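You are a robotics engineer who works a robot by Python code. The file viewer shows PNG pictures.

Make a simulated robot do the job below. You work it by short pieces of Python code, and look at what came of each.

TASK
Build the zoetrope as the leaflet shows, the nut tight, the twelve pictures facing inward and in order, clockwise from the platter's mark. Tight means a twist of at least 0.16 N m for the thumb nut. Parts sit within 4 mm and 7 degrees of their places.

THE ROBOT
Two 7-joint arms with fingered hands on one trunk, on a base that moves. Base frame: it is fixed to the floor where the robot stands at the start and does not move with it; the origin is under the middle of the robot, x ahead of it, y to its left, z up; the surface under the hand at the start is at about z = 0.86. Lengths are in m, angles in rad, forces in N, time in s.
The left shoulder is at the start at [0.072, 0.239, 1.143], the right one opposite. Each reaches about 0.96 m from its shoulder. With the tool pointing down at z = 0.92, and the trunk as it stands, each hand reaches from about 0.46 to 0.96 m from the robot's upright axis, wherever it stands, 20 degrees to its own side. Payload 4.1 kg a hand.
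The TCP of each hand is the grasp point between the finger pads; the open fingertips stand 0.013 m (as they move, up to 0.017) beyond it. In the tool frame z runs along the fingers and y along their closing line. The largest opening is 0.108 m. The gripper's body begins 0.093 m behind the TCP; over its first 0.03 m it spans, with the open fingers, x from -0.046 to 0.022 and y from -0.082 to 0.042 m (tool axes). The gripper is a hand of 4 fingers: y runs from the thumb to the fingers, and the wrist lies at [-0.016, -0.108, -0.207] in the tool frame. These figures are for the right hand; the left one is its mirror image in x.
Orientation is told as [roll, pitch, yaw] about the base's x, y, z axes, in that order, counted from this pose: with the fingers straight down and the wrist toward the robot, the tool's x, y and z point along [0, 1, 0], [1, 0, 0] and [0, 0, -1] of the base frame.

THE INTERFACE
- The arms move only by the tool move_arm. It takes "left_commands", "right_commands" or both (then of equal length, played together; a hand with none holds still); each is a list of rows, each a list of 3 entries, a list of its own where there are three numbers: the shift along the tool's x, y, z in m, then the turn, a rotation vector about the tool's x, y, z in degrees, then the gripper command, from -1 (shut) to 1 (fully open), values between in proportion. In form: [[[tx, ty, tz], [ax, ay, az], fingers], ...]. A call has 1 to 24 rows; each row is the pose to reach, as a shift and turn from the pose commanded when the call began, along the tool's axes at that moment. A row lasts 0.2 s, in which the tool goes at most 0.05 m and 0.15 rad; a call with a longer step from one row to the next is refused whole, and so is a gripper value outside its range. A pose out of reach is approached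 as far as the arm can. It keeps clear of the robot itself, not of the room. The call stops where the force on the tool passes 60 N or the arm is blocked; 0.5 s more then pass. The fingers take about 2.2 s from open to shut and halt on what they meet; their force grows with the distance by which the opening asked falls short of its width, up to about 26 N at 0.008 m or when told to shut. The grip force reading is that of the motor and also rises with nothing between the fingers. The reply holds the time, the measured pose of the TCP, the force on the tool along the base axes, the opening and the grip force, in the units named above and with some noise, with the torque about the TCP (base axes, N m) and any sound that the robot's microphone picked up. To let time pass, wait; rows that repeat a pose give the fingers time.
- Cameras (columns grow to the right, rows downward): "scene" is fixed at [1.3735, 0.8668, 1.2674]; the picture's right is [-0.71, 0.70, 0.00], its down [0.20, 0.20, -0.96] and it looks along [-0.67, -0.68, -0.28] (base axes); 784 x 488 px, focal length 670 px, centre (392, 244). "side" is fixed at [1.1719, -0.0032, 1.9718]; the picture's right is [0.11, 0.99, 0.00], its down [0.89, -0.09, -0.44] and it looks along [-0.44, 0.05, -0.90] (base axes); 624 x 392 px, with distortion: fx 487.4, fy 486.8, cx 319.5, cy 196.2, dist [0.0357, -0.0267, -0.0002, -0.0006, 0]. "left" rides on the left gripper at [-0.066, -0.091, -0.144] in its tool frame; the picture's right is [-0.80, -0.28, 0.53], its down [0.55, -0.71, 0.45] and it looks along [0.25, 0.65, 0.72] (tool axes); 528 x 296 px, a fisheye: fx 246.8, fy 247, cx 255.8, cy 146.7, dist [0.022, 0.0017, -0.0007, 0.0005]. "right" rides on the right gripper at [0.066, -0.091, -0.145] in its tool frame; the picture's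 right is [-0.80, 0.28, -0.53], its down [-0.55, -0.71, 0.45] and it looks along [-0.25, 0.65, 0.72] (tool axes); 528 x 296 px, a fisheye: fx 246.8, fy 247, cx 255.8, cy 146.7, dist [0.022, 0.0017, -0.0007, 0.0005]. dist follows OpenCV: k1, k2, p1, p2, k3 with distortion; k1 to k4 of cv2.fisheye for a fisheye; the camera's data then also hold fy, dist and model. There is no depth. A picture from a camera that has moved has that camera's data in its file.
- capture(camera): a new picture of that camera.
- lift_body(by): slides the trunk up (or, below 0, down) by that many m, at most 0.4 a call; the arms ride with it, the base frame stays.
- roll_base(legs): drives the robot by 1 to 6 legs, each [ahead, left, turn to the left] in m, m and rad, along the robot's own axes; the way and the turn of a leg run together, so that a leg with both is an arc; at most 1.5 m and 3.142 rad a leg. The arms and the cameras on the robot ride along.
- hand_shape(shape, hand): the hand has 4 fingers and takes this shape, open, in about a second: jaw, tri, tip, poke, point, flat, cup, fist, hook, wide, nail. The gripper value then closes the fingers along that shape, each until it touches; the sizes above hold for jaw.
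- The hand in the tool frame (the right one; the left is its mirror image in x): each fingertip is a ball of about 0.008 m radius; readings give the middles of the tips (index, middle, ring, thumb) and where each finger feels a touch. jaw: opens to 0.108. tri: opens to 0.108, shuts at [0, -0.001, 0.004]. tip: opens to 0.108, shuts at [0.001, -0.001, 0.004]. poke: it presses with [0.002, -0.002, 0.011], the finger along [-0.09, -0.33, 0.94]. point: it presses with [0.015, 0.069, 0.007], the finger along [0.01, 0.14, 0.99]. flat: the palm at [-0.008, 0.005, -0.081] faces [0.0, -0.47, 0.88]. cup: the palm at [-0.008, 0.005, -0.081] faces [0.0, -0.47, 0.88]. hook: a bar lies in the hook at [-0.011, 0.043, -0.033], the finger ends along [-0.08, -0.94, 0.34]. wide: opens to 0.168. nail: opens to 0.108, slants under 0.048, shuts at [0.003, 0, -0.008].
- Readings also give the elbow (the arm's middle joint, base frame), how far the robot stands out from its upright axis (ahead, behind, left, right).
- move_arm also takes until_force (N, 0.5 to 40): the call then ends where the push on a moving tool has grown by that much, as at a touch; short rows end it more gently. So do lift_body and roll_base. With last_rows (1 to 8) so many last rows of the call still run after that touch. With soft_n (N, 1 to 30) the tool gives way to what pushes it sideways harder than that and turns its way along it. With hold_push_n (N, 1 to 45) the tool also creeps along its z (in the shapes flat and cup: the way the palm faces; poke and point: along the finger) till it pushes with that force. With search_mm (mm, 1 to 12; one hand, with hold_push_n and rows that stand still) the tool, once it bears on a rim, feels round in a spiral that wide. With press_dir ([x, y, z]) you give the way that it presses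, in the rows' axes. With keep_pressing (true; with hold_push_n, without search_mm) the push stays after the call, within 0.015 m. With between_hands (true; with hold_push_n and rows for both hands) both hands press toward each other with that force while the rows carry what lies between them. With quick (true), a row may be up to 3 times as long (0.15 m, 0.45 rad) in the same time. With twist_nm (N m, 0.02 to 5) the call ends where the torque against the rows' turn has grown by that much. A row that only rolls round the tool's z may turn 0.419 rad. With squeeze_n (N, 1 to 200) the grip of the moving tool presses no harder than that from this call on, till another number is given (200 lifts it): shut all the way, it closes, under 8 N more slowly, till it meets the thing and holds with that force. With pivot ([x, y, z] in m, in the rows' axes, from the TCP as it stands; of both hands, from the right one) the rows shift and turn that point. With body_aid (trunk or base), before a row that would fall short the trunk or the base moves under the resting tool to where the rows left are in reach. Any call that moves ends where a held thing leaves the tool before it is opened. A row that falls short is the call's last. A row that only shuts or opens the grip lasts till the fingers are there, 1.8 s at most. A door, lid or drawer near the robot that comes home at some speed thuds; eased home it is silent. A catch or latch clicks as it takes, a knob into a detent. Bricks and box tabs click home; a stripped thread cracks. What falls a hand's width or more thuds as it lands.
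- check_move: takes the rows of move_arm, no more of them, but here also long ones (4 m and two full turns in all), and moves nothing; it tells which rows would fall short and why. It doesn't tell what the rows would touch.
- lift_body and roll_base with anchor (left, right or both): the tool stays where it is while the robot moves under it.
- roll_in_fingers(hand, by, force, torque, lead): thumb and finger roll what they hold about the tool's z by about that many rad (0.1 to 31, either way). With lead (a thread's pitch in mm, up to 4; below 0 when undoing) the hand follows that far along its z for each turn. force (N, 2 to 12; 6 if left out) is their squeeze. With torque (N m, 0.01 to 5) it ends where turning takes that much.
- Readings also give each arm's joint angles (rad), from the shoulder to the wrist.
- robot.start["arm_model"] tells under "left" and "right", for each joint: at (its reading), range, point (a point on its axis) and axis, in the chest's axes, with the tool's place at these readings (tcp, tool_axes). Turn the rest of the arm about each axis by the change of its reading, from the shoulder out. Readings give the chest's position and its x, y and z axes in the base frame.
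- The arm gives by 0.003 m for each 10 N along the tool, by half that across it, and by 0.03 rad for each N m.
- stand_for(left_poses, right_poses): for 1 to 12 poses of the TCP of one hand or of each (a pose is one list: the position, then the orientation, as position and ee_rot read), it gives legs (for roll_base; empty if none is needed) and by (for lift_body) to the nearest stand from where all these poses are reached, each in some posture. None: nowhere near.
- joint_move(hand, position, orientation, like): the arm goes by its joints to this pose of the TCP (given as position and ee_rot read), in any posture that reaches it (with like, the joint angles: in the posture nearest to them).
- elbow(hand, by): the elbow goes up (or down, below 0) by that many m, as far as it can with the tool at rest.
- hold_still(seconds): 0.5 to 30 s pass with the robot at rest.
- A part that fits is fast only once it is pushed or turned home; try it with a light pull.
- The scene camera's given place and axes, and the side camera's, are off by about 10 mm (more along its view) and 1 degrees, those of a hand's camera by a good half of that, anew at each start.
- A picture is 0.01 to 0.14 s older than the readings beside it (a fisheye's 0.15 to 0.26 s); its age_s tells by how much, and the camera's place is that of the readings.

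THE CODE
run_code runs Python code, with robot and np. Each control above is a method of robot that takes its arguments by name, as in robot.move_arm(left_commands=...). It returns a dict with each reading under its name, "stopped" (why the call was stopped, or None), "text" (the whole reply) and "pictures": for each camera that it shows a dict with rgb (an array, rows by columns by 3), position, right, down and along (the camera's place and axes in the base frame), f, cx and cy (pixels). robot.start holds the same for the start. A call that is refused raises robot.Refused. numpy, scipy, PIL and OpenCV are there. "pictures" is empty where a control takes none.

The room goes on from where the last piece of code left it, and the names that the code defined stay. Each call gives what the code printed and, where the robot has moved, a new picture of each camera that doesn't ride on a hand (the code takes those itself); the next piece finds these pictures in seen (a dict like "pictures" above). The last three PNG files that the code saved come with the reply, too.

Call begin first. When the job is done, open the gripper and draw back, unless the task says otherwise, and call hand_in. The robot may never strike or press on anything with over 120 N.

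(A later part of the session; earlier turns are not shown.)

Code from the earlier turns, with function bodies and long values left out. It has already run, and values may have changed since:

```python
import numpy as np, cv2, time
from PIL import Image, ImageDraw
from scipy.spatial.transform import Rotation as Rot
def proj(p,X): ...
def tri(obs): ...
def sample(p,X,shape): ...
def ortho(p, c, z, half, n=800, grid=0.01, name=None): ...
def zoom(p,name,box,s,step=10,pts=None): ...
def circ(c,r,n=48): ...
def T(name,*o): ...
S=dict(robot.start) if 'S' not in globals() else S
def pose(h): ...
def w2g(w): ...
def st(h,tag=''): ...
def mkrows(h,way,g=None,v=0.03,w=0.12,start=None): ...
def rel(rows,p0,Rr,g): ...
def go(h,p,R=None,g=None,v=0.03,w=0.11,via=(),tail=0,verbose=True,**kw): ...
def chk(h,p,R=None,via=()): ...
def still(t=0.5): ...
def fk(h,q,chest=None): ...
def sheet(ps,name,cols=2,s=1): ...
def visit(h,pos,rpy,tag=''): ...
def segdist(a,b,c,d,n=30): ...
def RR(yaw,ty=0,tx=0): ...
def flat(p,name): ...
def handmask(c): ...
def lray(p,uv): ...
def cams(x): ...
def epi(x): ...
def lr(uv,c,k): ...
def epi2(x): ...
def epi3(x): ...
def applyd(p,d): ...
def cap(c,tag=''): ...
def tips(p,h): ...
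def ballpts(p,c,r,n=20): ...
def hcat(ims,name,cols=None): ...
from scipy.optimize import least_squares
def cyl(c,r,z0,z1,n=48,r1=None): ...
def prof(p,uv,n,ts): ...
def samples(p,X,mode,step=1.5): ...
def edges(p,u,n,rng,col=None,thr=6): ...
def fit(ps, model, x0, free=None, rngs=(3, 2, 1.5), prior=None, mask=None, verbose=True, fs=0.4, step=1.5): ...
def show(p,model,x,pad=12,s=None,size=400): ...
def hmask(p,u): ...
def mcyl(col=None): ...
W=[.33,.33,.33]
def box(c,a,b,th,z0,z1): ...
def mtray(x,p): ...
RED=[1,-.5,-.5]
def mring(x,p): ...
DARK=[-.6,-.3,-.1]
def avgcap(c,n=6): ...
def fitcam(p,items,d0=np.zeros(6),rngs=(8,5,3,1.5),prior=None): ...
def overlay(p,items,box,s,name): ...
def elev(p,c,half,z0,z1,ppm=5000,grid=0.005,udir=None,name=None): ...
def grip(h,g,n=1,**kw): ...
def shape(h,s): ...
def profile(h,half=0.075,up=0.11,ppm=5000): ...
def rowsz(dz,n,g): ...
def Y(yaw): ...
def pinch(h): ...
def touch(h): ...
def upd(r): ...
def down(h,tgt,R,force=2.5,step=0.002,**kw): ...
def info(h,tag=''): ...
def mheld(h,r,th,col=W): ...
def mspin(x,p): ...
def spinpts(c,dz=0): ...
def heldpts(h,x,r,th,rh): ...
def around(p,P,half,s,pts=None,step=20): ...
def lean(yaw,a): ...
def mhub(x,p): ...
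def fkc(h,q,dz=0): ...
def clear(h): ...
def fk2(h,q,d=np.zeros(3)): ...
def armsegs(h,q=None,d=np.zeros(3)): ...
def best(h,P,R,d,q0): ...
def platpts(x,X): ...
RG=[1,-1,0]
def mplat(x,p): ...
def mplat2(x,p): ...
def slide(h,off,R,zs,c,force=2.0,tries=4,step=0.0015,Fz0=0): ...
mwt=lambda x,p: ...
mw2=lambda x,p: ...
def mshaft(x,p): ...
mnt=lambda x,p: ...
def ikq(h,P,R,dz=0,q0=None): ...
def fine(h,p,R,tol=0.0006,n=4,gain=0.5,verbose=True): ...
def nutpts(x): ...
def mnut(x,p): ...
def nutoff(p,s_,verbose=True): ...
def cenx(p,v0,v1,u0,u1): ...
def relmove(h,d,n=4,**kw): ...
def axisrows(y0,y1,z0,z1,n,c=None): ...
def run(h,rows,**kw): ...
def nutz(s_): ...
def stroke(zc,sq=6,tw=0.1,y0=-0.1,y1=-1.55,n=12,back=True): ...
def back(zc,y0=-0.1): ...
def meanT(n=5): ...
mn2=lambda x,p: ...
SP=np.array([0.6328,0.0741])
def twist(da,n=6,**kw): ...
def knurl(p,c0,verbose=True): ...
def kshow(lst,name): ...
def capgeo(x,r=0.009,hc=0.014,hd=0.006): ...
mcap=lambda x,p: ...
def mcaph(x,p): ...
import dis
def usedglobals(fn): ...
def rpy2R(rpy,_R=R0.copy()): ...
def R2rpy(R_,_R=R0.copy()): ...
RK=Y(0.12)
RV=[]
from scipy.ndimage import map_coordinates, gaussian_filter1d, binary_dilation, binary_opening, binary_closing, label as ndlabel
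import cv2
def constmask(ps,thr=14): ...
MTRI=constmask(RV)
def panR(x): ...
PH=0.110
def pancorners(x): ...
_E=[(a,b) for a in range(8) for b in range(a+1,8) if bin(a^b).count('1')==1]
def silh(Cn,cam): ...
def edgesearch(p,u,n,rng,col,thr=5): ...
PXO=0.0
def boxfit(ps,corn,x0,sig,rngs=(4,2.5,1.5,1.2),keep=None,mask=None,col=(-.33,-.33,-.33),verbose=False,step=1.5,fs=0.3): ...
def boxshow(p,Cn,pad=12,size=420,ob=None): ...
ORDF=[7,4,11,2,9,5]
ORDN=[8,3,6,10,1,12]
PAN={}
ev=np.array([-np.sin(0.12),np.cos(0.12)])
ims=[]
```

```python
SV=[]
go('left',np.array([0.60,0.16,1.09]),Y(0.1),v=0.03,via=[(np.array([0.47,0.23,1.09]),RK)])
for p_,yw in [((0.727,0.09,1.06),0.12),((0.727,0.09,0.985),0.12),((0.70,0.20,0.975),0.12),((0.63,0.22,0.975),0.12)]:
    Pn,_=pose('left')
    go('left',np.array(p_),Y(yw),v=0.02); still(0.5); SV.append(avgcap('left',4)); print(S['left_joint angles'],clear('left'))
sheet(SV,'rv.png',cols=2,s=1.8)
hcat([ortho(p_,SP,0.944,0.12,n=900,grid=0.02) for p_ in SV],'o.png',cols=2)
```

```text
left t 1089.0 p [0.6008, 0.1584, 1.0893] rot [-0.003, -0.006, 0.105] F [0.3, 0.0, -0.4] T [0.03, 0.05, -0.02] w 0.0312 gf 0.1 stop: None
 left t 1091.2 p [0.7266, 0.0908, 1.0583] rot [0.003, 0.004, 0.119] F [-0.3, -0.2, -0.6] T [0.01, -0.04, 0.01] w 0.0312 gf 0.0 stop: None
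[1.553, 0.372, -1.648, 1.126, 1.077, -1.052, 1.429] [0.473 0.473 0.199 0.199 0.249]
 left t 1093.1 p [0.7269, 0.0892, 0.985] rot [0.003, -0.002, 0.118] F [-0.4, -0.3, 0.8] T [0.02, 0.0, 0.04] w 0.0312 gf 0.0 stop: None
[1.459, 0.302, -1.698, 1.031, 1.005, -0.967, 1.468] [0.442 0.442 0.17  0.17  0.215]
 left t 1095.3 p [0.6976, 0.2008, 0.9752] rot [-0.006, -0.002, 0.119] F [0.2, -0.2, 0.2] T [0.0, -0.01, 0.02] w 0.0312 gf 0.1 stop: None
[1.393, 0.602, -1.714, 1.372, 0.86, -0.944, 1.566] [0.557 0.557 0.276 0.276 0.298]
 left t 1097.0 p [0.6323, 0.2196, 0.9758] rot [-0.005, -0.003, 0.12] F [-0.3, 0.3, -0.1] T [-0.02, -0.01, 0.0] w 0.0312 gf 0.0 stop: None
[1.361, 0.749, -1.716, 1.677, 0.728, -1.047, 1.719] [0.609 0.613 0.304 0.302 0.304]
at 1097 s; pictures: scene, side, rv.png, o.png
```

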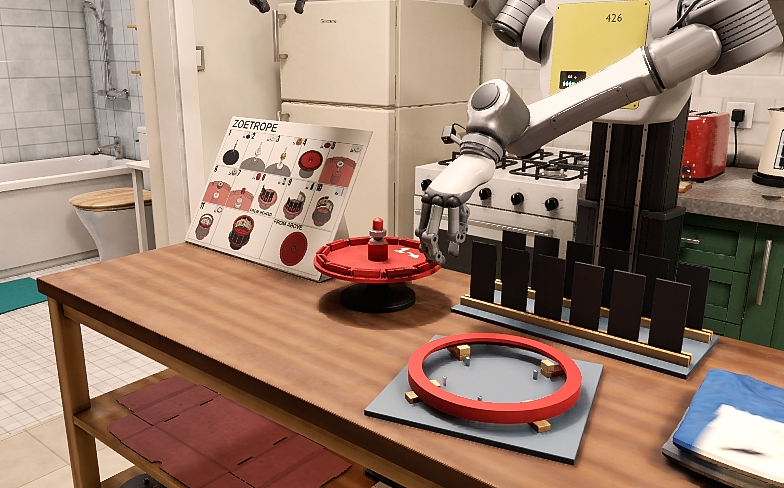

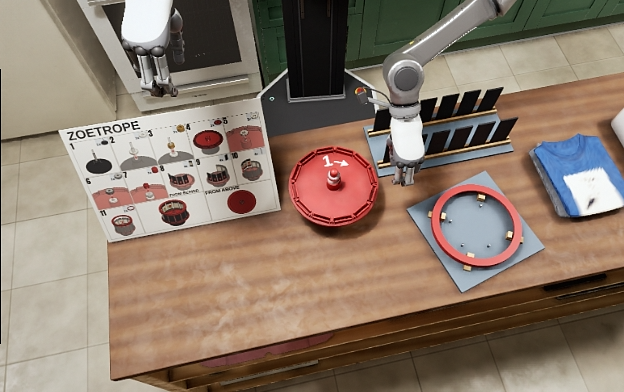

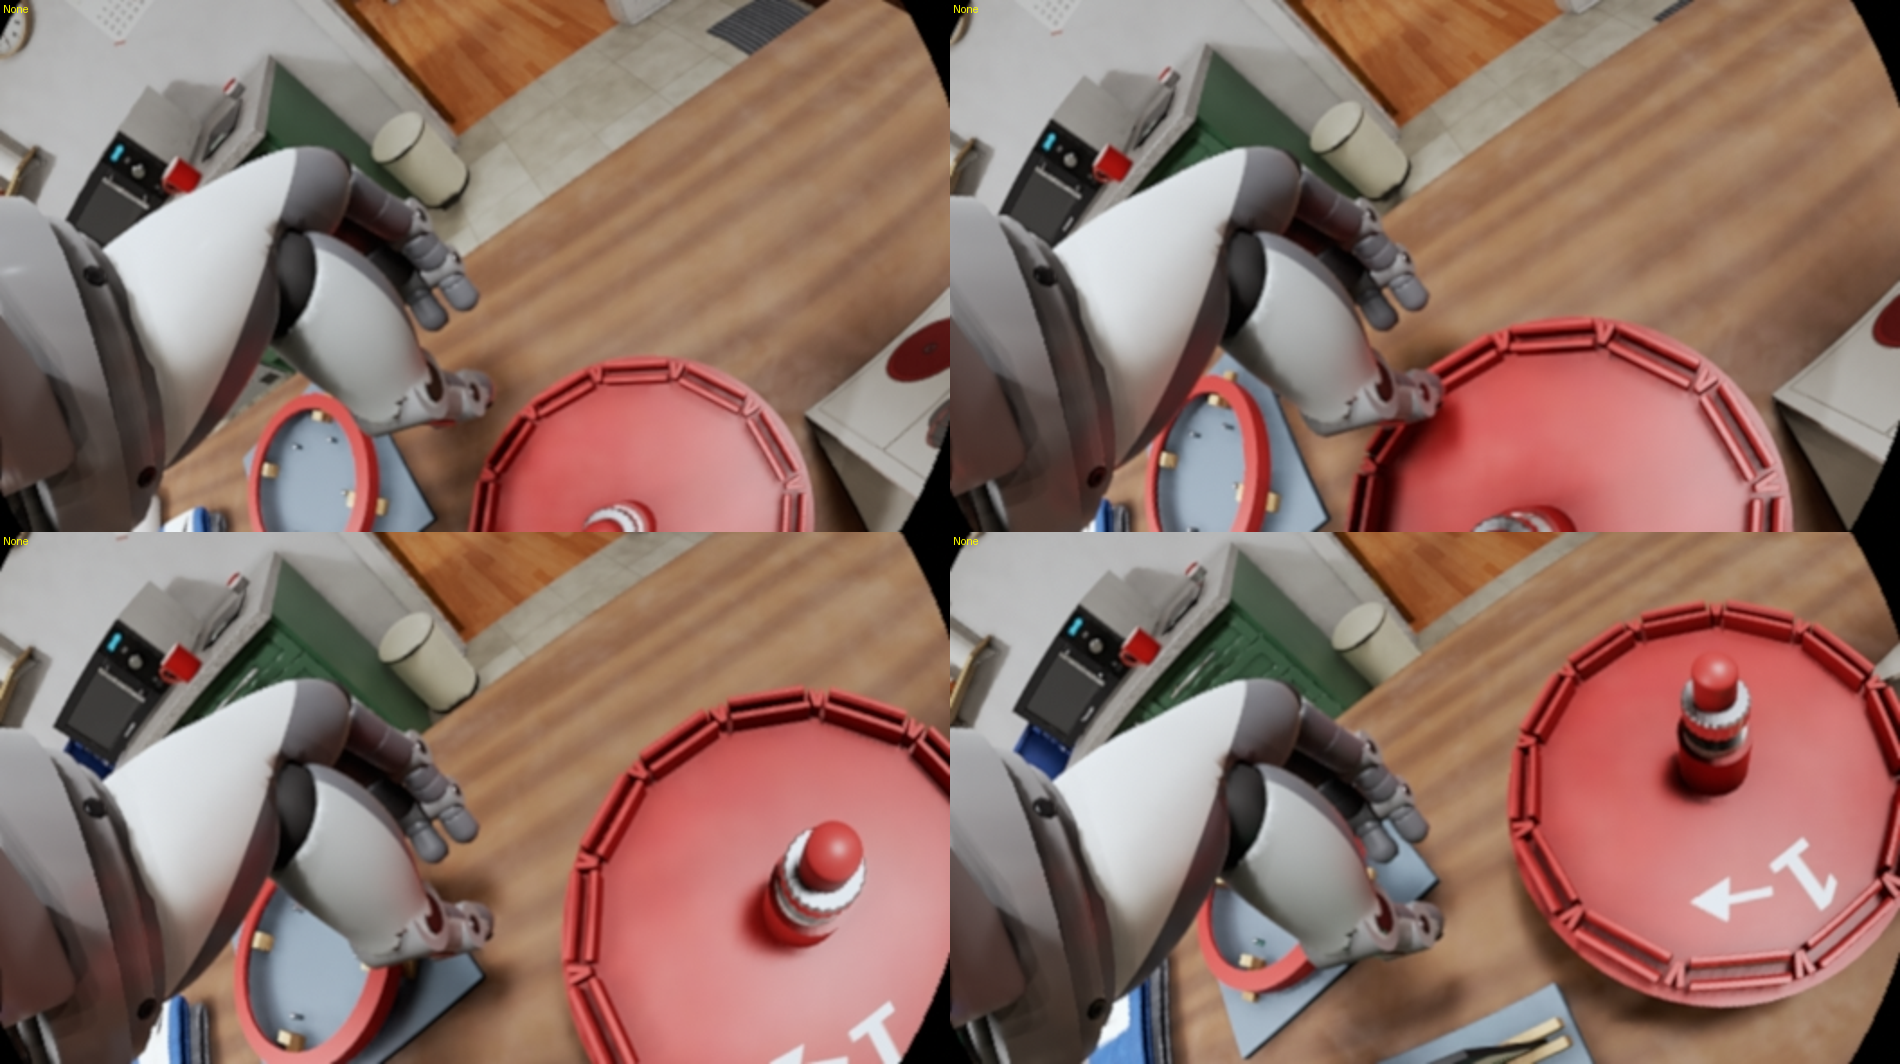

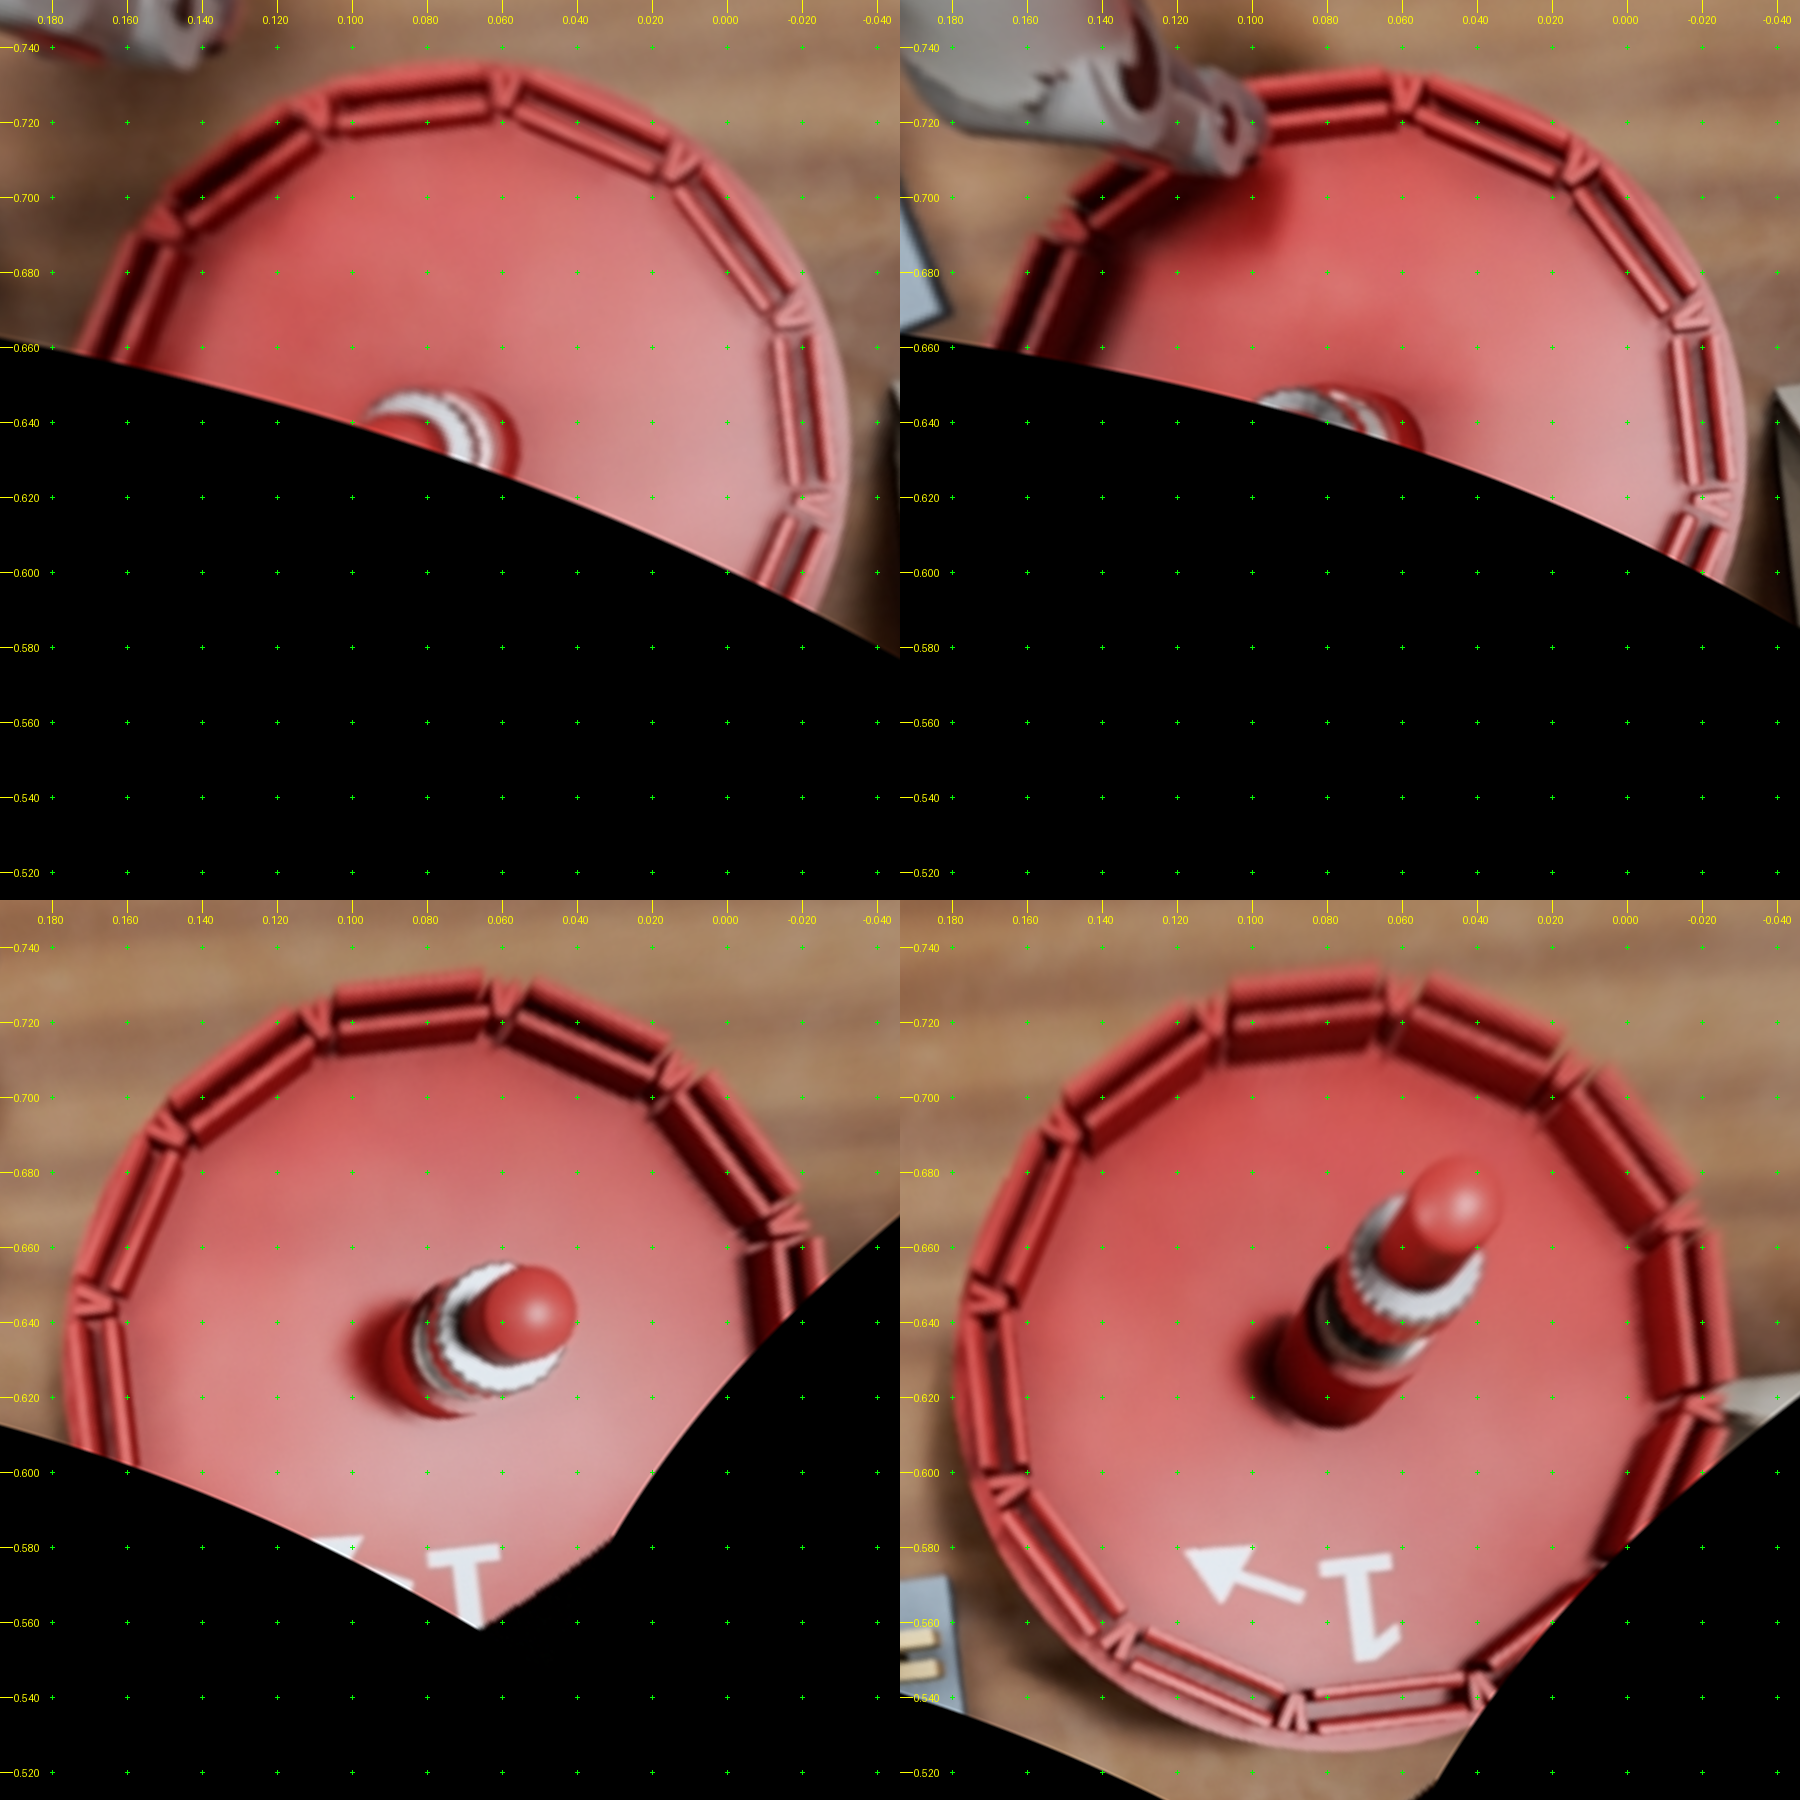

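```python
def slotview(p,th,z=0.944,c=None,ppm=12000,hu=0.034,r0=0.078,r1=0.112,lab=True):
    c=SP if c is None else c
    er=np.array([np.cos(th),np.sin(th),0]); et=np.array([np.sin(th),-np.cos(th),0])  # right = clockwise
    a_=np.arange(-hu,hu,1/ppm); r_=np.arange(r1,r0,-1/ppm)
    X=np.array([c[0],c[1],z])+a_[None,:,None]*et+r_[:,None,None]*er
    im=Image.fromarray(sample(p,X,(len(r_),len(a_)))); dr=ImageDraw.Draw(im)
    if lab:
        for rr in np.arange(np.ceil(r0*500)/500,r1,0.002):
            v=(r1-rr)*ppm; dr.line([(0,v),(8,v)],fill=(255,255,0)); dr.text((10,v-5),'%d'%round(rr*1000),fill=(255,255,0)); dr.line([(hu*ppm-2,v),(hu*ppm+2,v)],fill=(0,255,0))
        for aa in np.arange(-30,31,5):
            x_=(aa/1000+hu)*ppm; dr.line([(x_,0),(x_,8)],fill=(255,255,0)); dr.text((x_-6,9),'%d'%aa,fill=(255,255,0))
        d=np.array(p['position'])-(np.array([c[0],c[1],z])+0.094*er); dr.text((hu*ppm-100,(r1-r0)*ppm-14),'cam t %.3f r %.3f z %.3f'%(d@et,d@er,d[2]),fill=(255,255,255))
    return im
D=np.pi/180
hcat([slotview(SV[1],-83.4*D),slotview(SV[1],-53.4*D),slotview(SV[3],186.6*D),slotview(SV[3],156.6*D),slotview(SV[2],96.6*D),slotview(SV[2],6.6*D),slotview(SV[0],6.6*D),slotview(SV[3],6.6*D)],'o.png',cols=2)
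```

```text
at 1097 s; pictures: o.png
```

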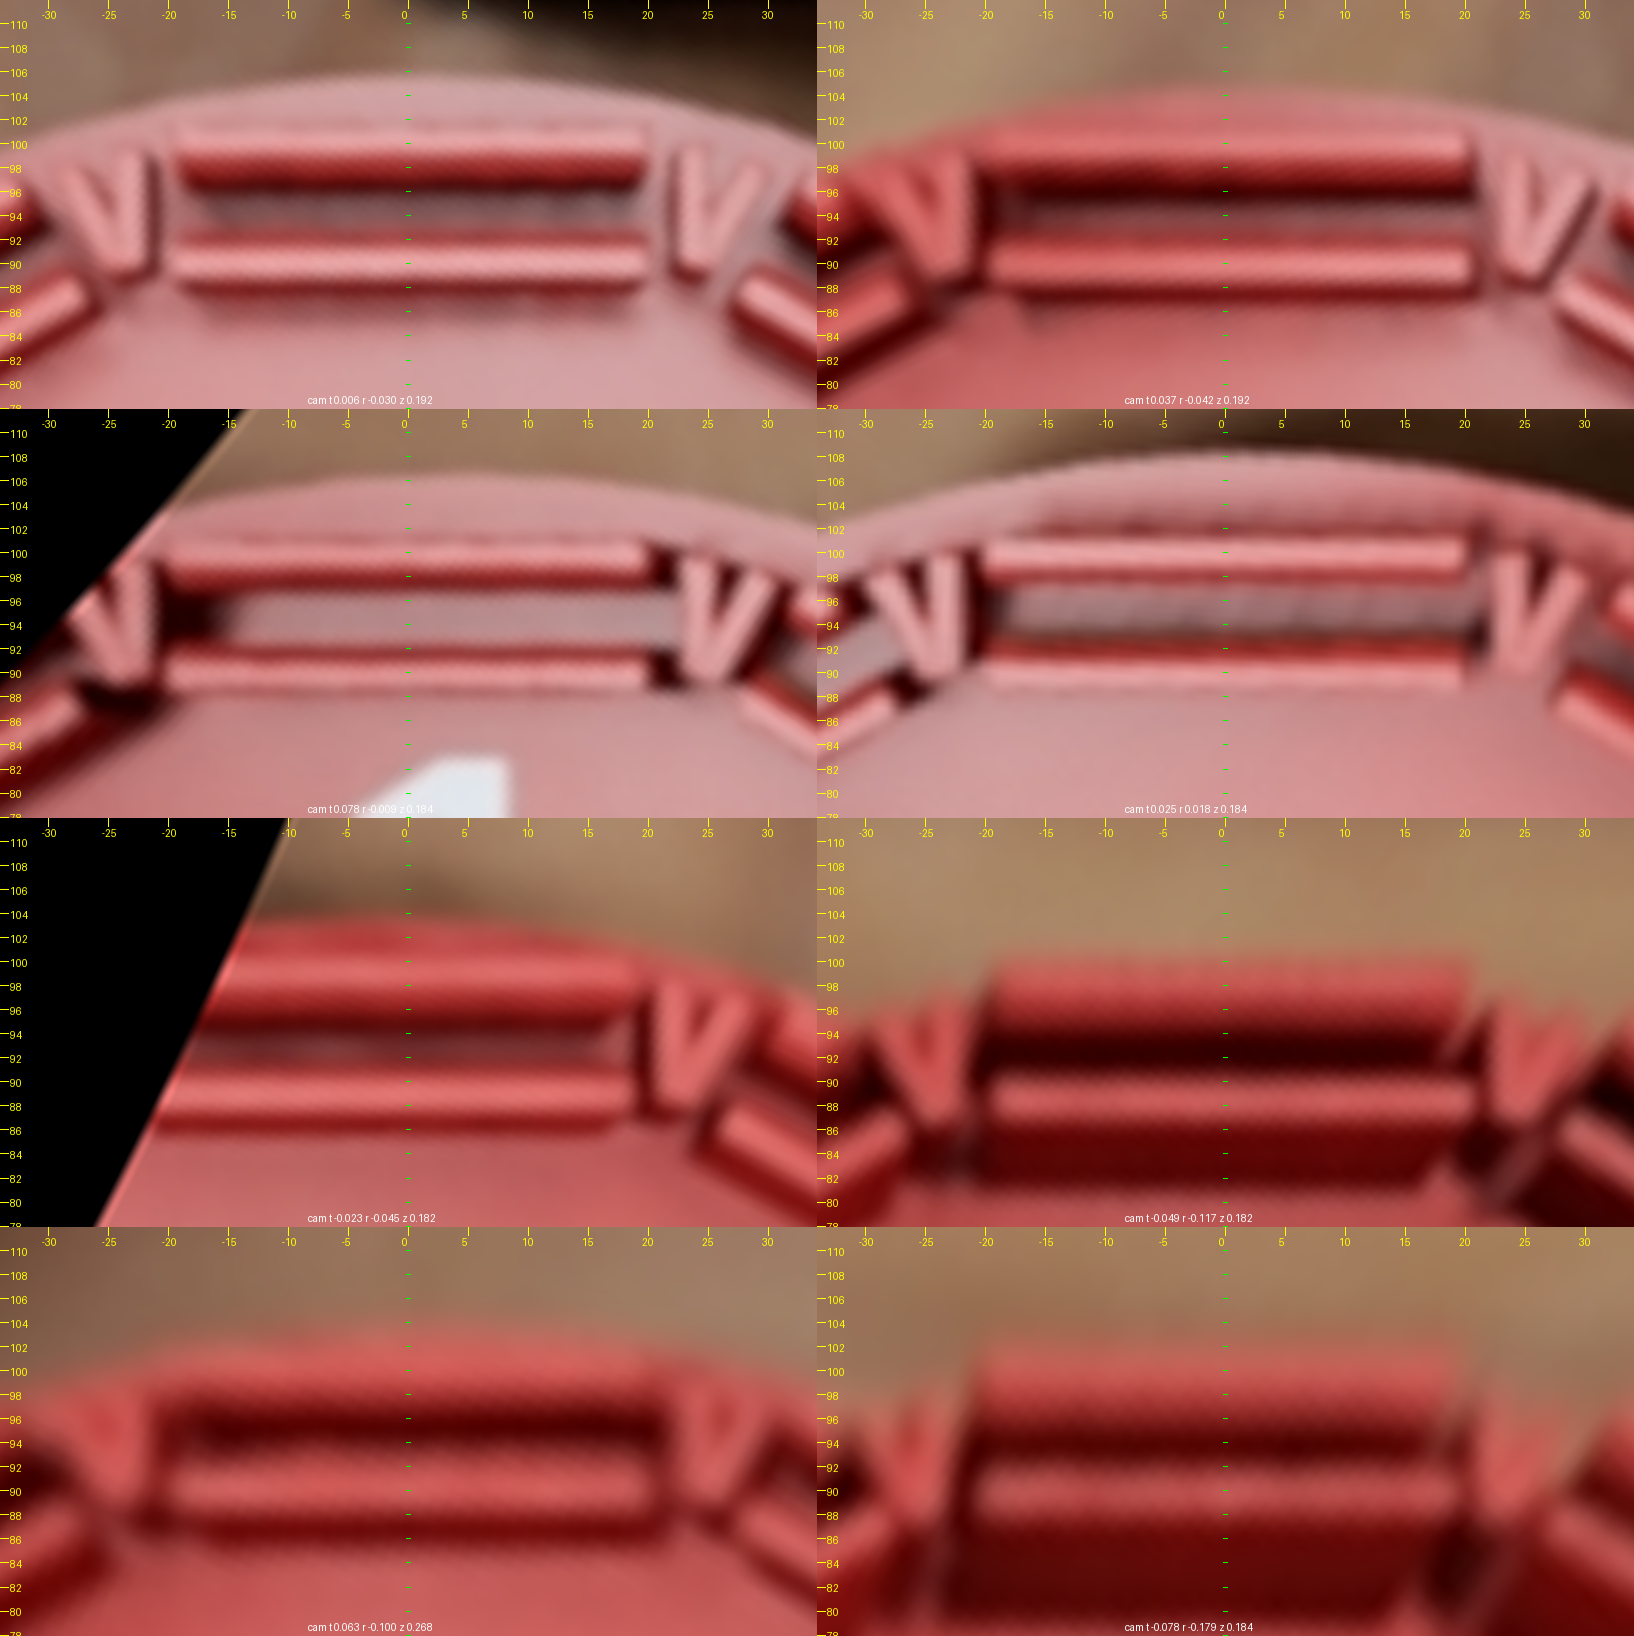

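```python
def polar(th,r_,z=0.,c=None):
    c=SP if c is None else c
    return np.array([c[0]+r_*np.cos(th),c[1]+r_*np.sin(th),z])
go('left',np.array([0.62,0.17,1.05]),Y(0.0),v=0.02,via=[(np.array([0.632,0.22,1.05]),Y(0.06))])
shape('left','poke'); still(0.5)
NO=np.array([0.004,-0.0055,0.])  # nail offset from TCP in base axes
th0=150*D
go('left',polar(th0,0.066,0.965)-NO,Y(0),v=0.015,via=[(polar(th0,0.066,1.05)-NO,Y(0))])
fine('left',polar(th0,0.066,0.952)-NO,Y(0))
r=down('left',polar(th0,0.066,0.938)-NO,Y(0),force=1.5,step=0.001)
still(0.6); print(S['left_mean force'])
pA=avgcap('scene',2)
hcat([around(pA,np.r_[SP,0.95],90,5),around(avgcap('side',2),np.r_[SP,0.95],75,6)],'c1.png')
```

```text
left t 1099.4 p [0.6198, 0.1704, 1.0483] rot [-0.004, 0.0, 0.003] F [-0.9, 0.2, -0.4] T [0.0, 0.01, -0.01] w 0.0312 gf 0.2 stop: None
 left t 1105.1 p [0.5706, 0.113, 0.9663] rot [0.003, 0.003, -0.004] F [-0.4, 0.4, 1.0] T [0.01, 0.0, 0.01] w 0.0 gf 0.0 stop: None
fine left [-0.1 -0.5 -0.3] rot 0.004 n 3 t 1109.2
down left t 1111.9 p [0.5717, 0.1128, 0.943] rot [-0.003, 0.001, -0.003] F [-0.1, -0.2, 0.1] T [-0.03, 0.02, 0.02] w 0.0 gf 0.1 stop: stopped in row 11 (left hand): the force on the tool changed by as much as was asked; the commanded pose now lies on the row's line, as far along as the tool got
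   touch [[-0.0056, 0.0039, 0.0119], None, None, None] tips [[-0.0025, 0.0011, 0.0028], [0.01, -0.0043, -0.0505], [0.0271, -0.0076, -0.0605], [-0.0056, -0.0033, -0.0437]]
[-0.25, -0.33, 0.11]
at 1112 s; pictures: scene, side, c1.png
```

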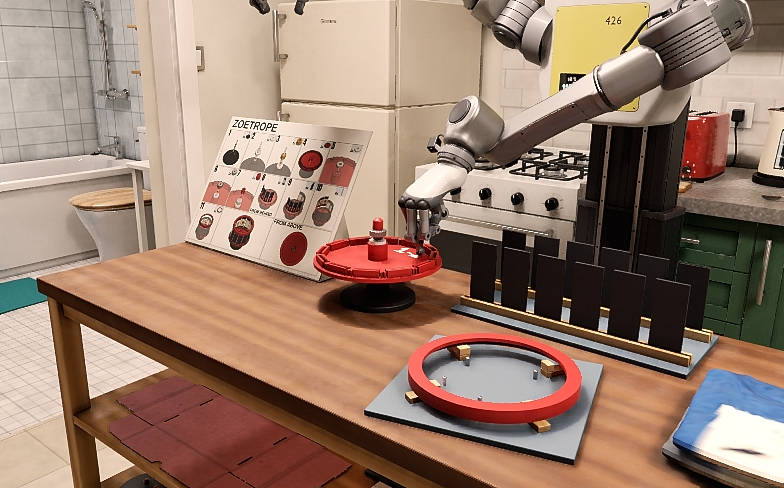

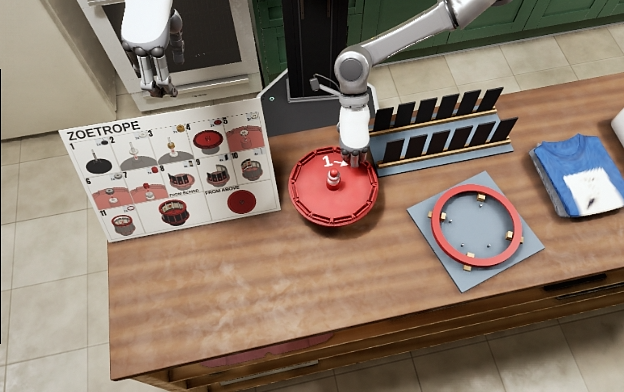

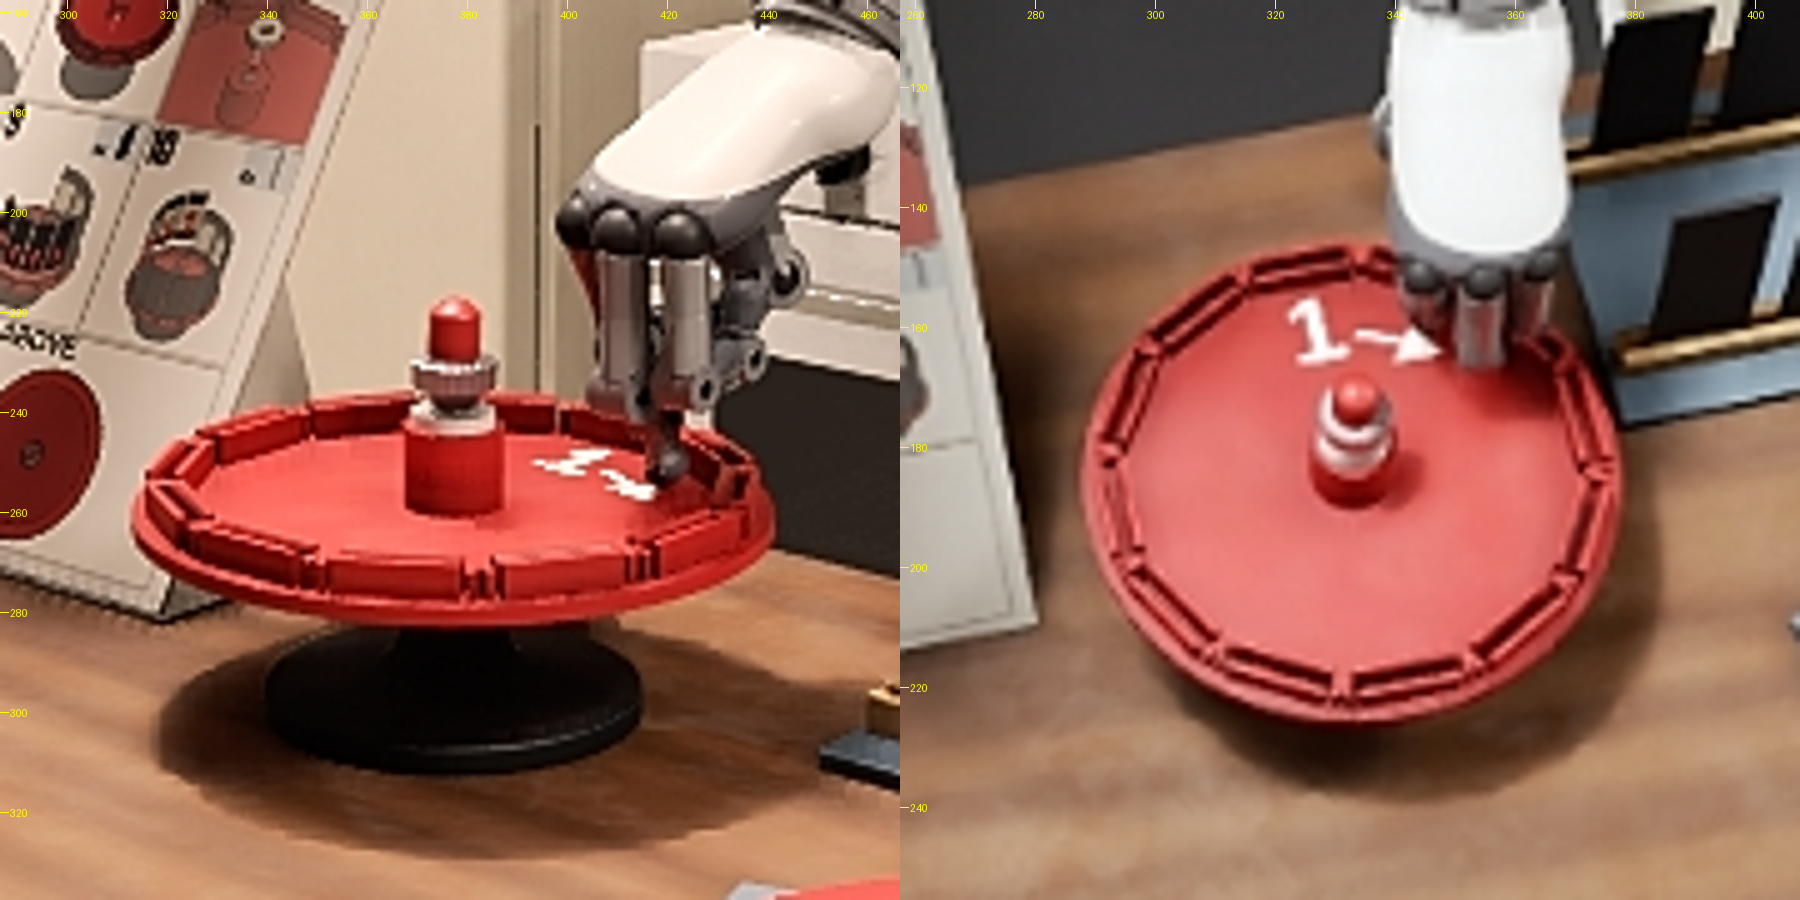

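```python
def drag(tha,thb,r_=0.066,push=2.0,n=12):
    Pn,Rn=pose('left'); a0=polar(tha,r_)
    s_=np.linspace(0,1,n+1)[1:]; s_=s_*s_*(3-2*s_)
    rows=[(Pn+polar(tha+(thb-tha)*s,r_)-a0,Rn) for s in s_]; rows=[(Pn,Rn)]*2+rows+[rows[-1]]*1
    r=run('left',rows,hold_push_n=push,press_dir=[0,0,1]); st('left','drag'); print(touch('left')); return r
r=drag(150*D,120*D,n=8)
hcat([around(avgcap('scene',2),np.r_[SP,0.95],90,5),around(avgcap('side',2),np.r_[SP,0.95],75,6)],'c1.png')
```

```text
drag left t 1115.2 p [0.5958, 0.1359, 0.9439] rot [-0.002, -0.003, 0.0] F [0.9, 0.3, 3.4] T [0.0, -0.03, 0.03] w 0.0 gf 0.1 stop: None
[[-0.0049, 0.007, 0.0137], None, None, None]
at 1115 s; pictures: scene, side, c1.png
```

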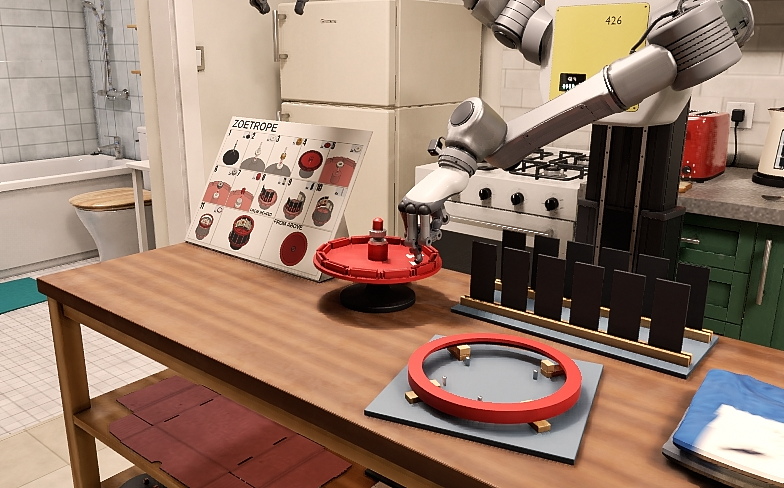

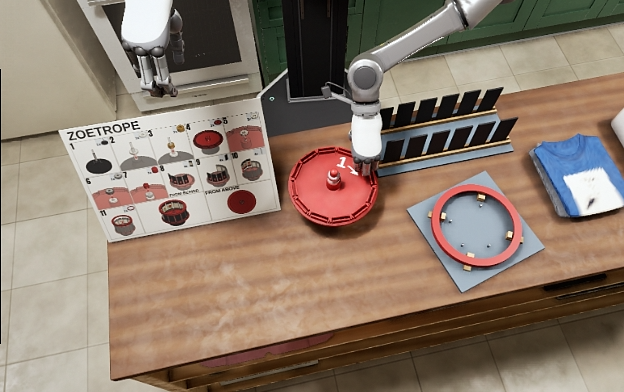

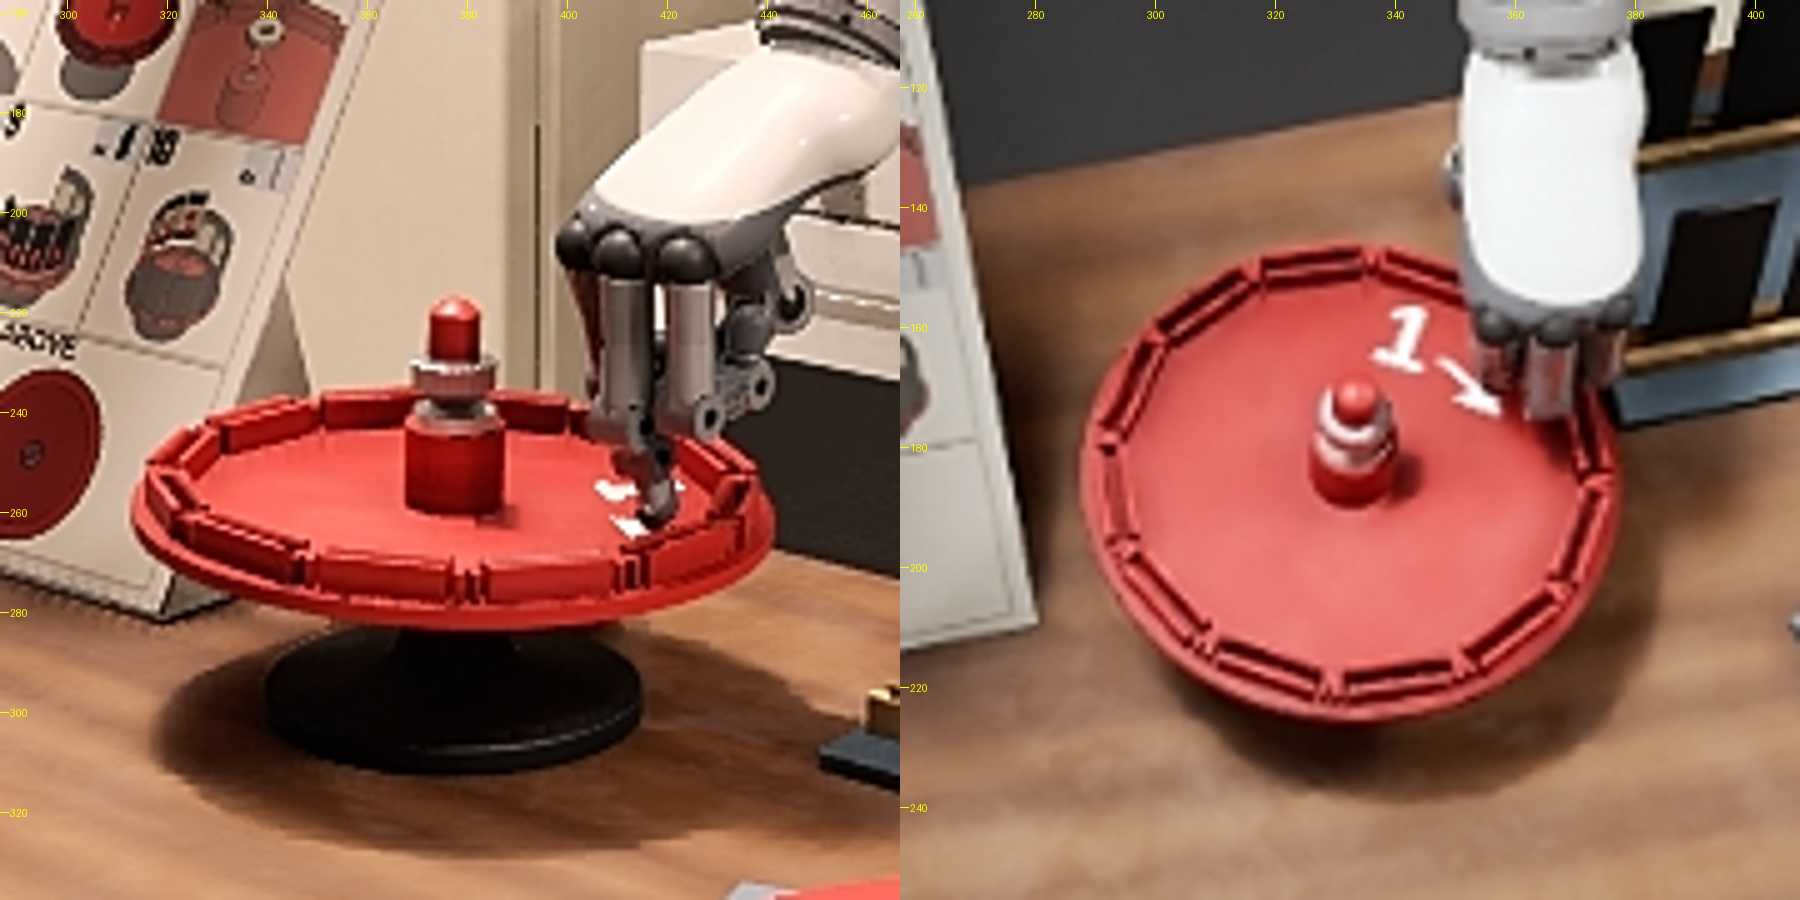

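```python
r=drag(120*D,30*D,n=18)
still(0.6)
relmove('left',[0,0,0.012],n=6)
def platang(p,c=None,z=0.932):
    # angle of the white mark (centroid of '1' + arrow) by rectifying
    c=SP if c is None else c
    th=np.arange(0,360,0.5)*D; rr=np.arange(0.045,0.088,0.001)
    X=np.stack([c[0]+rr[:,None]*np.cos(th),c[1]+rr[:,None]*np.sin(th),np.full((len(rr),len(th)),z)],-1)
    im=sample(p,X,X.shape[:2]).astype(float); return th,rr,im
go('left',polar(110*D,0.066,0.965)-NO,Y(0),v=0.015,via=[(polar(t_*D,0.066,0.965)-NO,Y(0)) for t_ in(30,50,70,90)])
still(0.5); pB=avgcap('side',3); pL=avgcap('left',2)
hcat([ortho(pB,SP,0.932,0.12,n=700,grid=0.02),ortho(pL,SP,0.944,0.12,n=700,grid=0.02)],'c1.png')
```

```text
drag left t 1119.9 p [0.6848, 0.1124, 0.944] rot [-0.002, -0.001, 0.0] F [0.2, 0.7, -0.3] T [0.03, 0.01, 0.04] w 0.0 gf 0.1 stop: None
[[-0.0047, 0.0027, 0.0118], None, None, None]
rel [ 0.7 -0.7 11.3] None
 left t 1124.4 p [0.6053, 0.1429, 0.9647] rot [-0.002, -0.003, 0.0] F [-0.6, 0.3, -0.2] T [-0.01, 0.02, 0.01] w 0.0 gf 0.1 stop: None
at 1125 s; pictures: scene, side, c1.png
```

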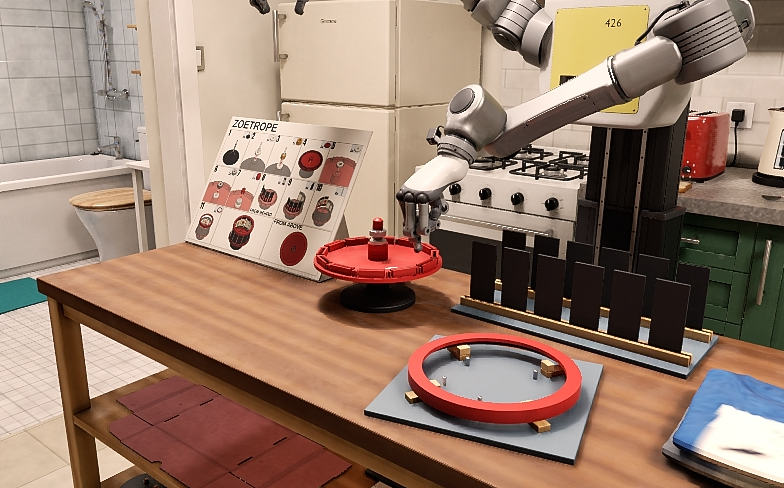

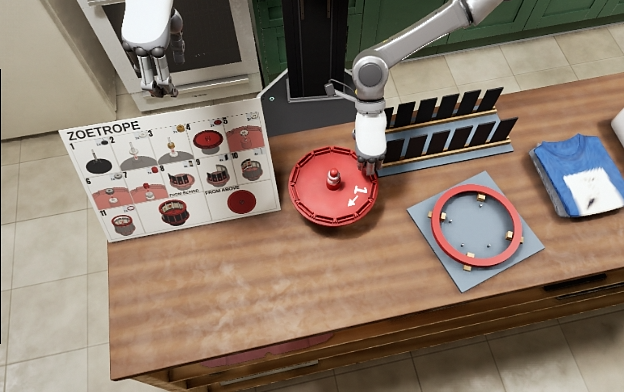

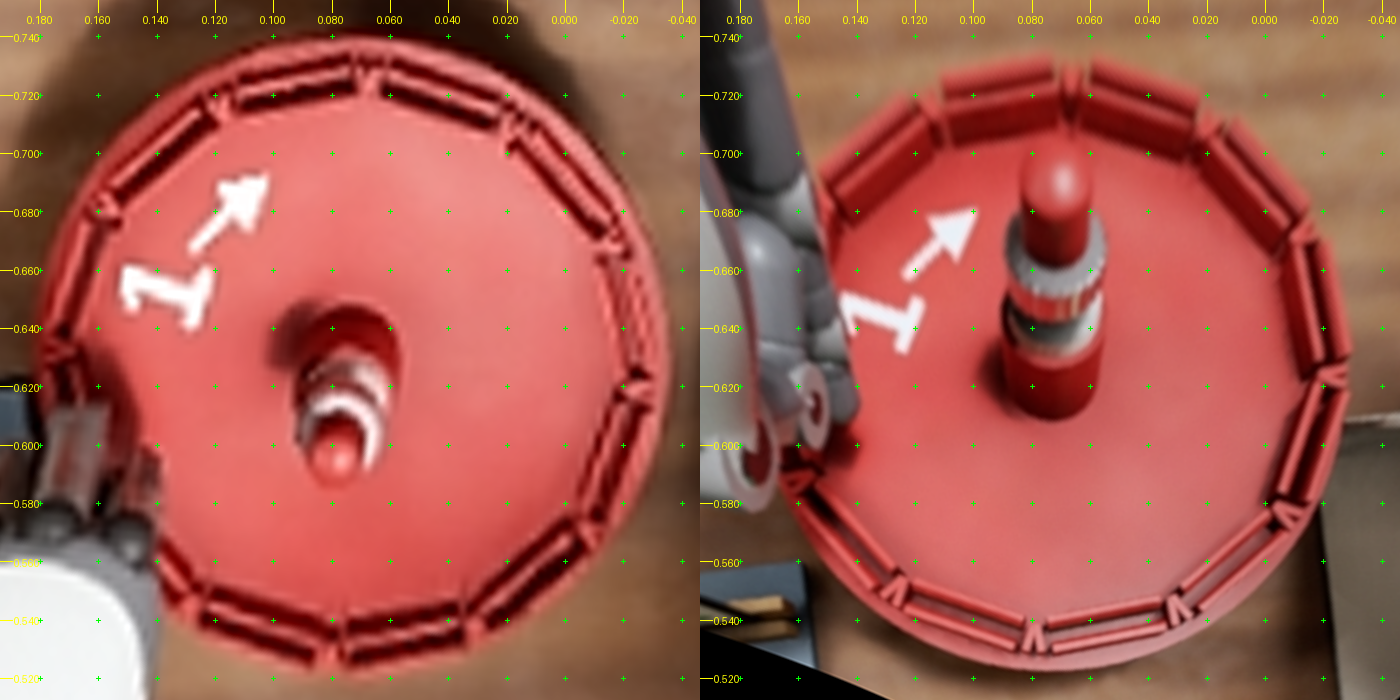

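```python
go('left',polar(110*D,0.066,0.951)-NO,Y(0),v=0.004)
r=down('left',polar(110*D,0.066,0.938)-NO,Y(0),force=1.5,step=0.001)
r=drag(110*D,38*D,n=18,push=2.2)
still(0.6)
relmove('left',[0,0,0.012],n=6)
go('left',np.array([0.70,0.11,1.06]),Y(0),v=0.02,via=[(pose('left')[0]+[0,0,0.04],Y(0))])
shape('left','tri'); grip('left',w2g(0.024),2)
go('left',np.array([0.728,0.075,1.055]),Y(0),v=0.012); still(0.6)
pB=avgcap('side',3); pL=avgcap('left',4)
hcat([ortho(pB,SP,0.932,0.12,n=700,grid=0.02),ortho(pL,SP,0.944,0.12,n=700,grid=0.02)],'c1.png')
```

```text
left t 1126.0 p [0.6062, 0.1414, 0.9499] rot [-0.002, -0.001, 0.0] F [-0.2, 0.5, -0.3] T [-0.02, 0.02, 0.03] w 0.0 gf 0.1 stop: None
down left t 1128.7 p [0.6075, 0.1409, 0.944] rot [0.004, 0.003, -0.001] F [1.3, 0.5, 0.9] T [-0.01, 0.01, 0.0] w 0.0 gf 0.1 stop: stopped in row 11 (left hand): the force on the tool changed by as much as was asked; the commanded pose now lies on the row's line, as far along as the tool got
   touch [[-0.0066, 0.0018, 0.0108], None, None, None] tips [[-0.0026, -0.0016, 0.0017], [0.01, -0.0043, -0.0505], [0.0271, -0.0076, -0.0605], [-0.0056, -0.0033, -0.0437]]
drag left t 1133.5 p [0.6811, 0.1196, 0.9439] rot [0.004, 0.002, -0.001] F [0.3, 0.7, 3.1] T [0.02, -0.02, 0.0] w 0.0 gf 0.0 stop: None
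[[-0.0044, 0.0056, 0.0123], None, None, None]
rel [-1.3  0.9 11.2] None
 left t 1137.9 p [0.7021, 0.1103, 1.058] rot [0.001, -0.001, 0.001] F [0.1, 0.4, 0.5] T [0.04, -0.01, -0.02] w 0.0 gf 0.1 stop: None
 left t 1142.5 p [0.7277, 0.0747, 1.0569] rot [0.001, -0.001, 0.001] F [0.5, -0.7, 0.4] T [-0.01, 0.01, -0.02] w 0.0253 gf 0.0 stop: None
at 1143 s; pictures: scene, side, c1.png
```

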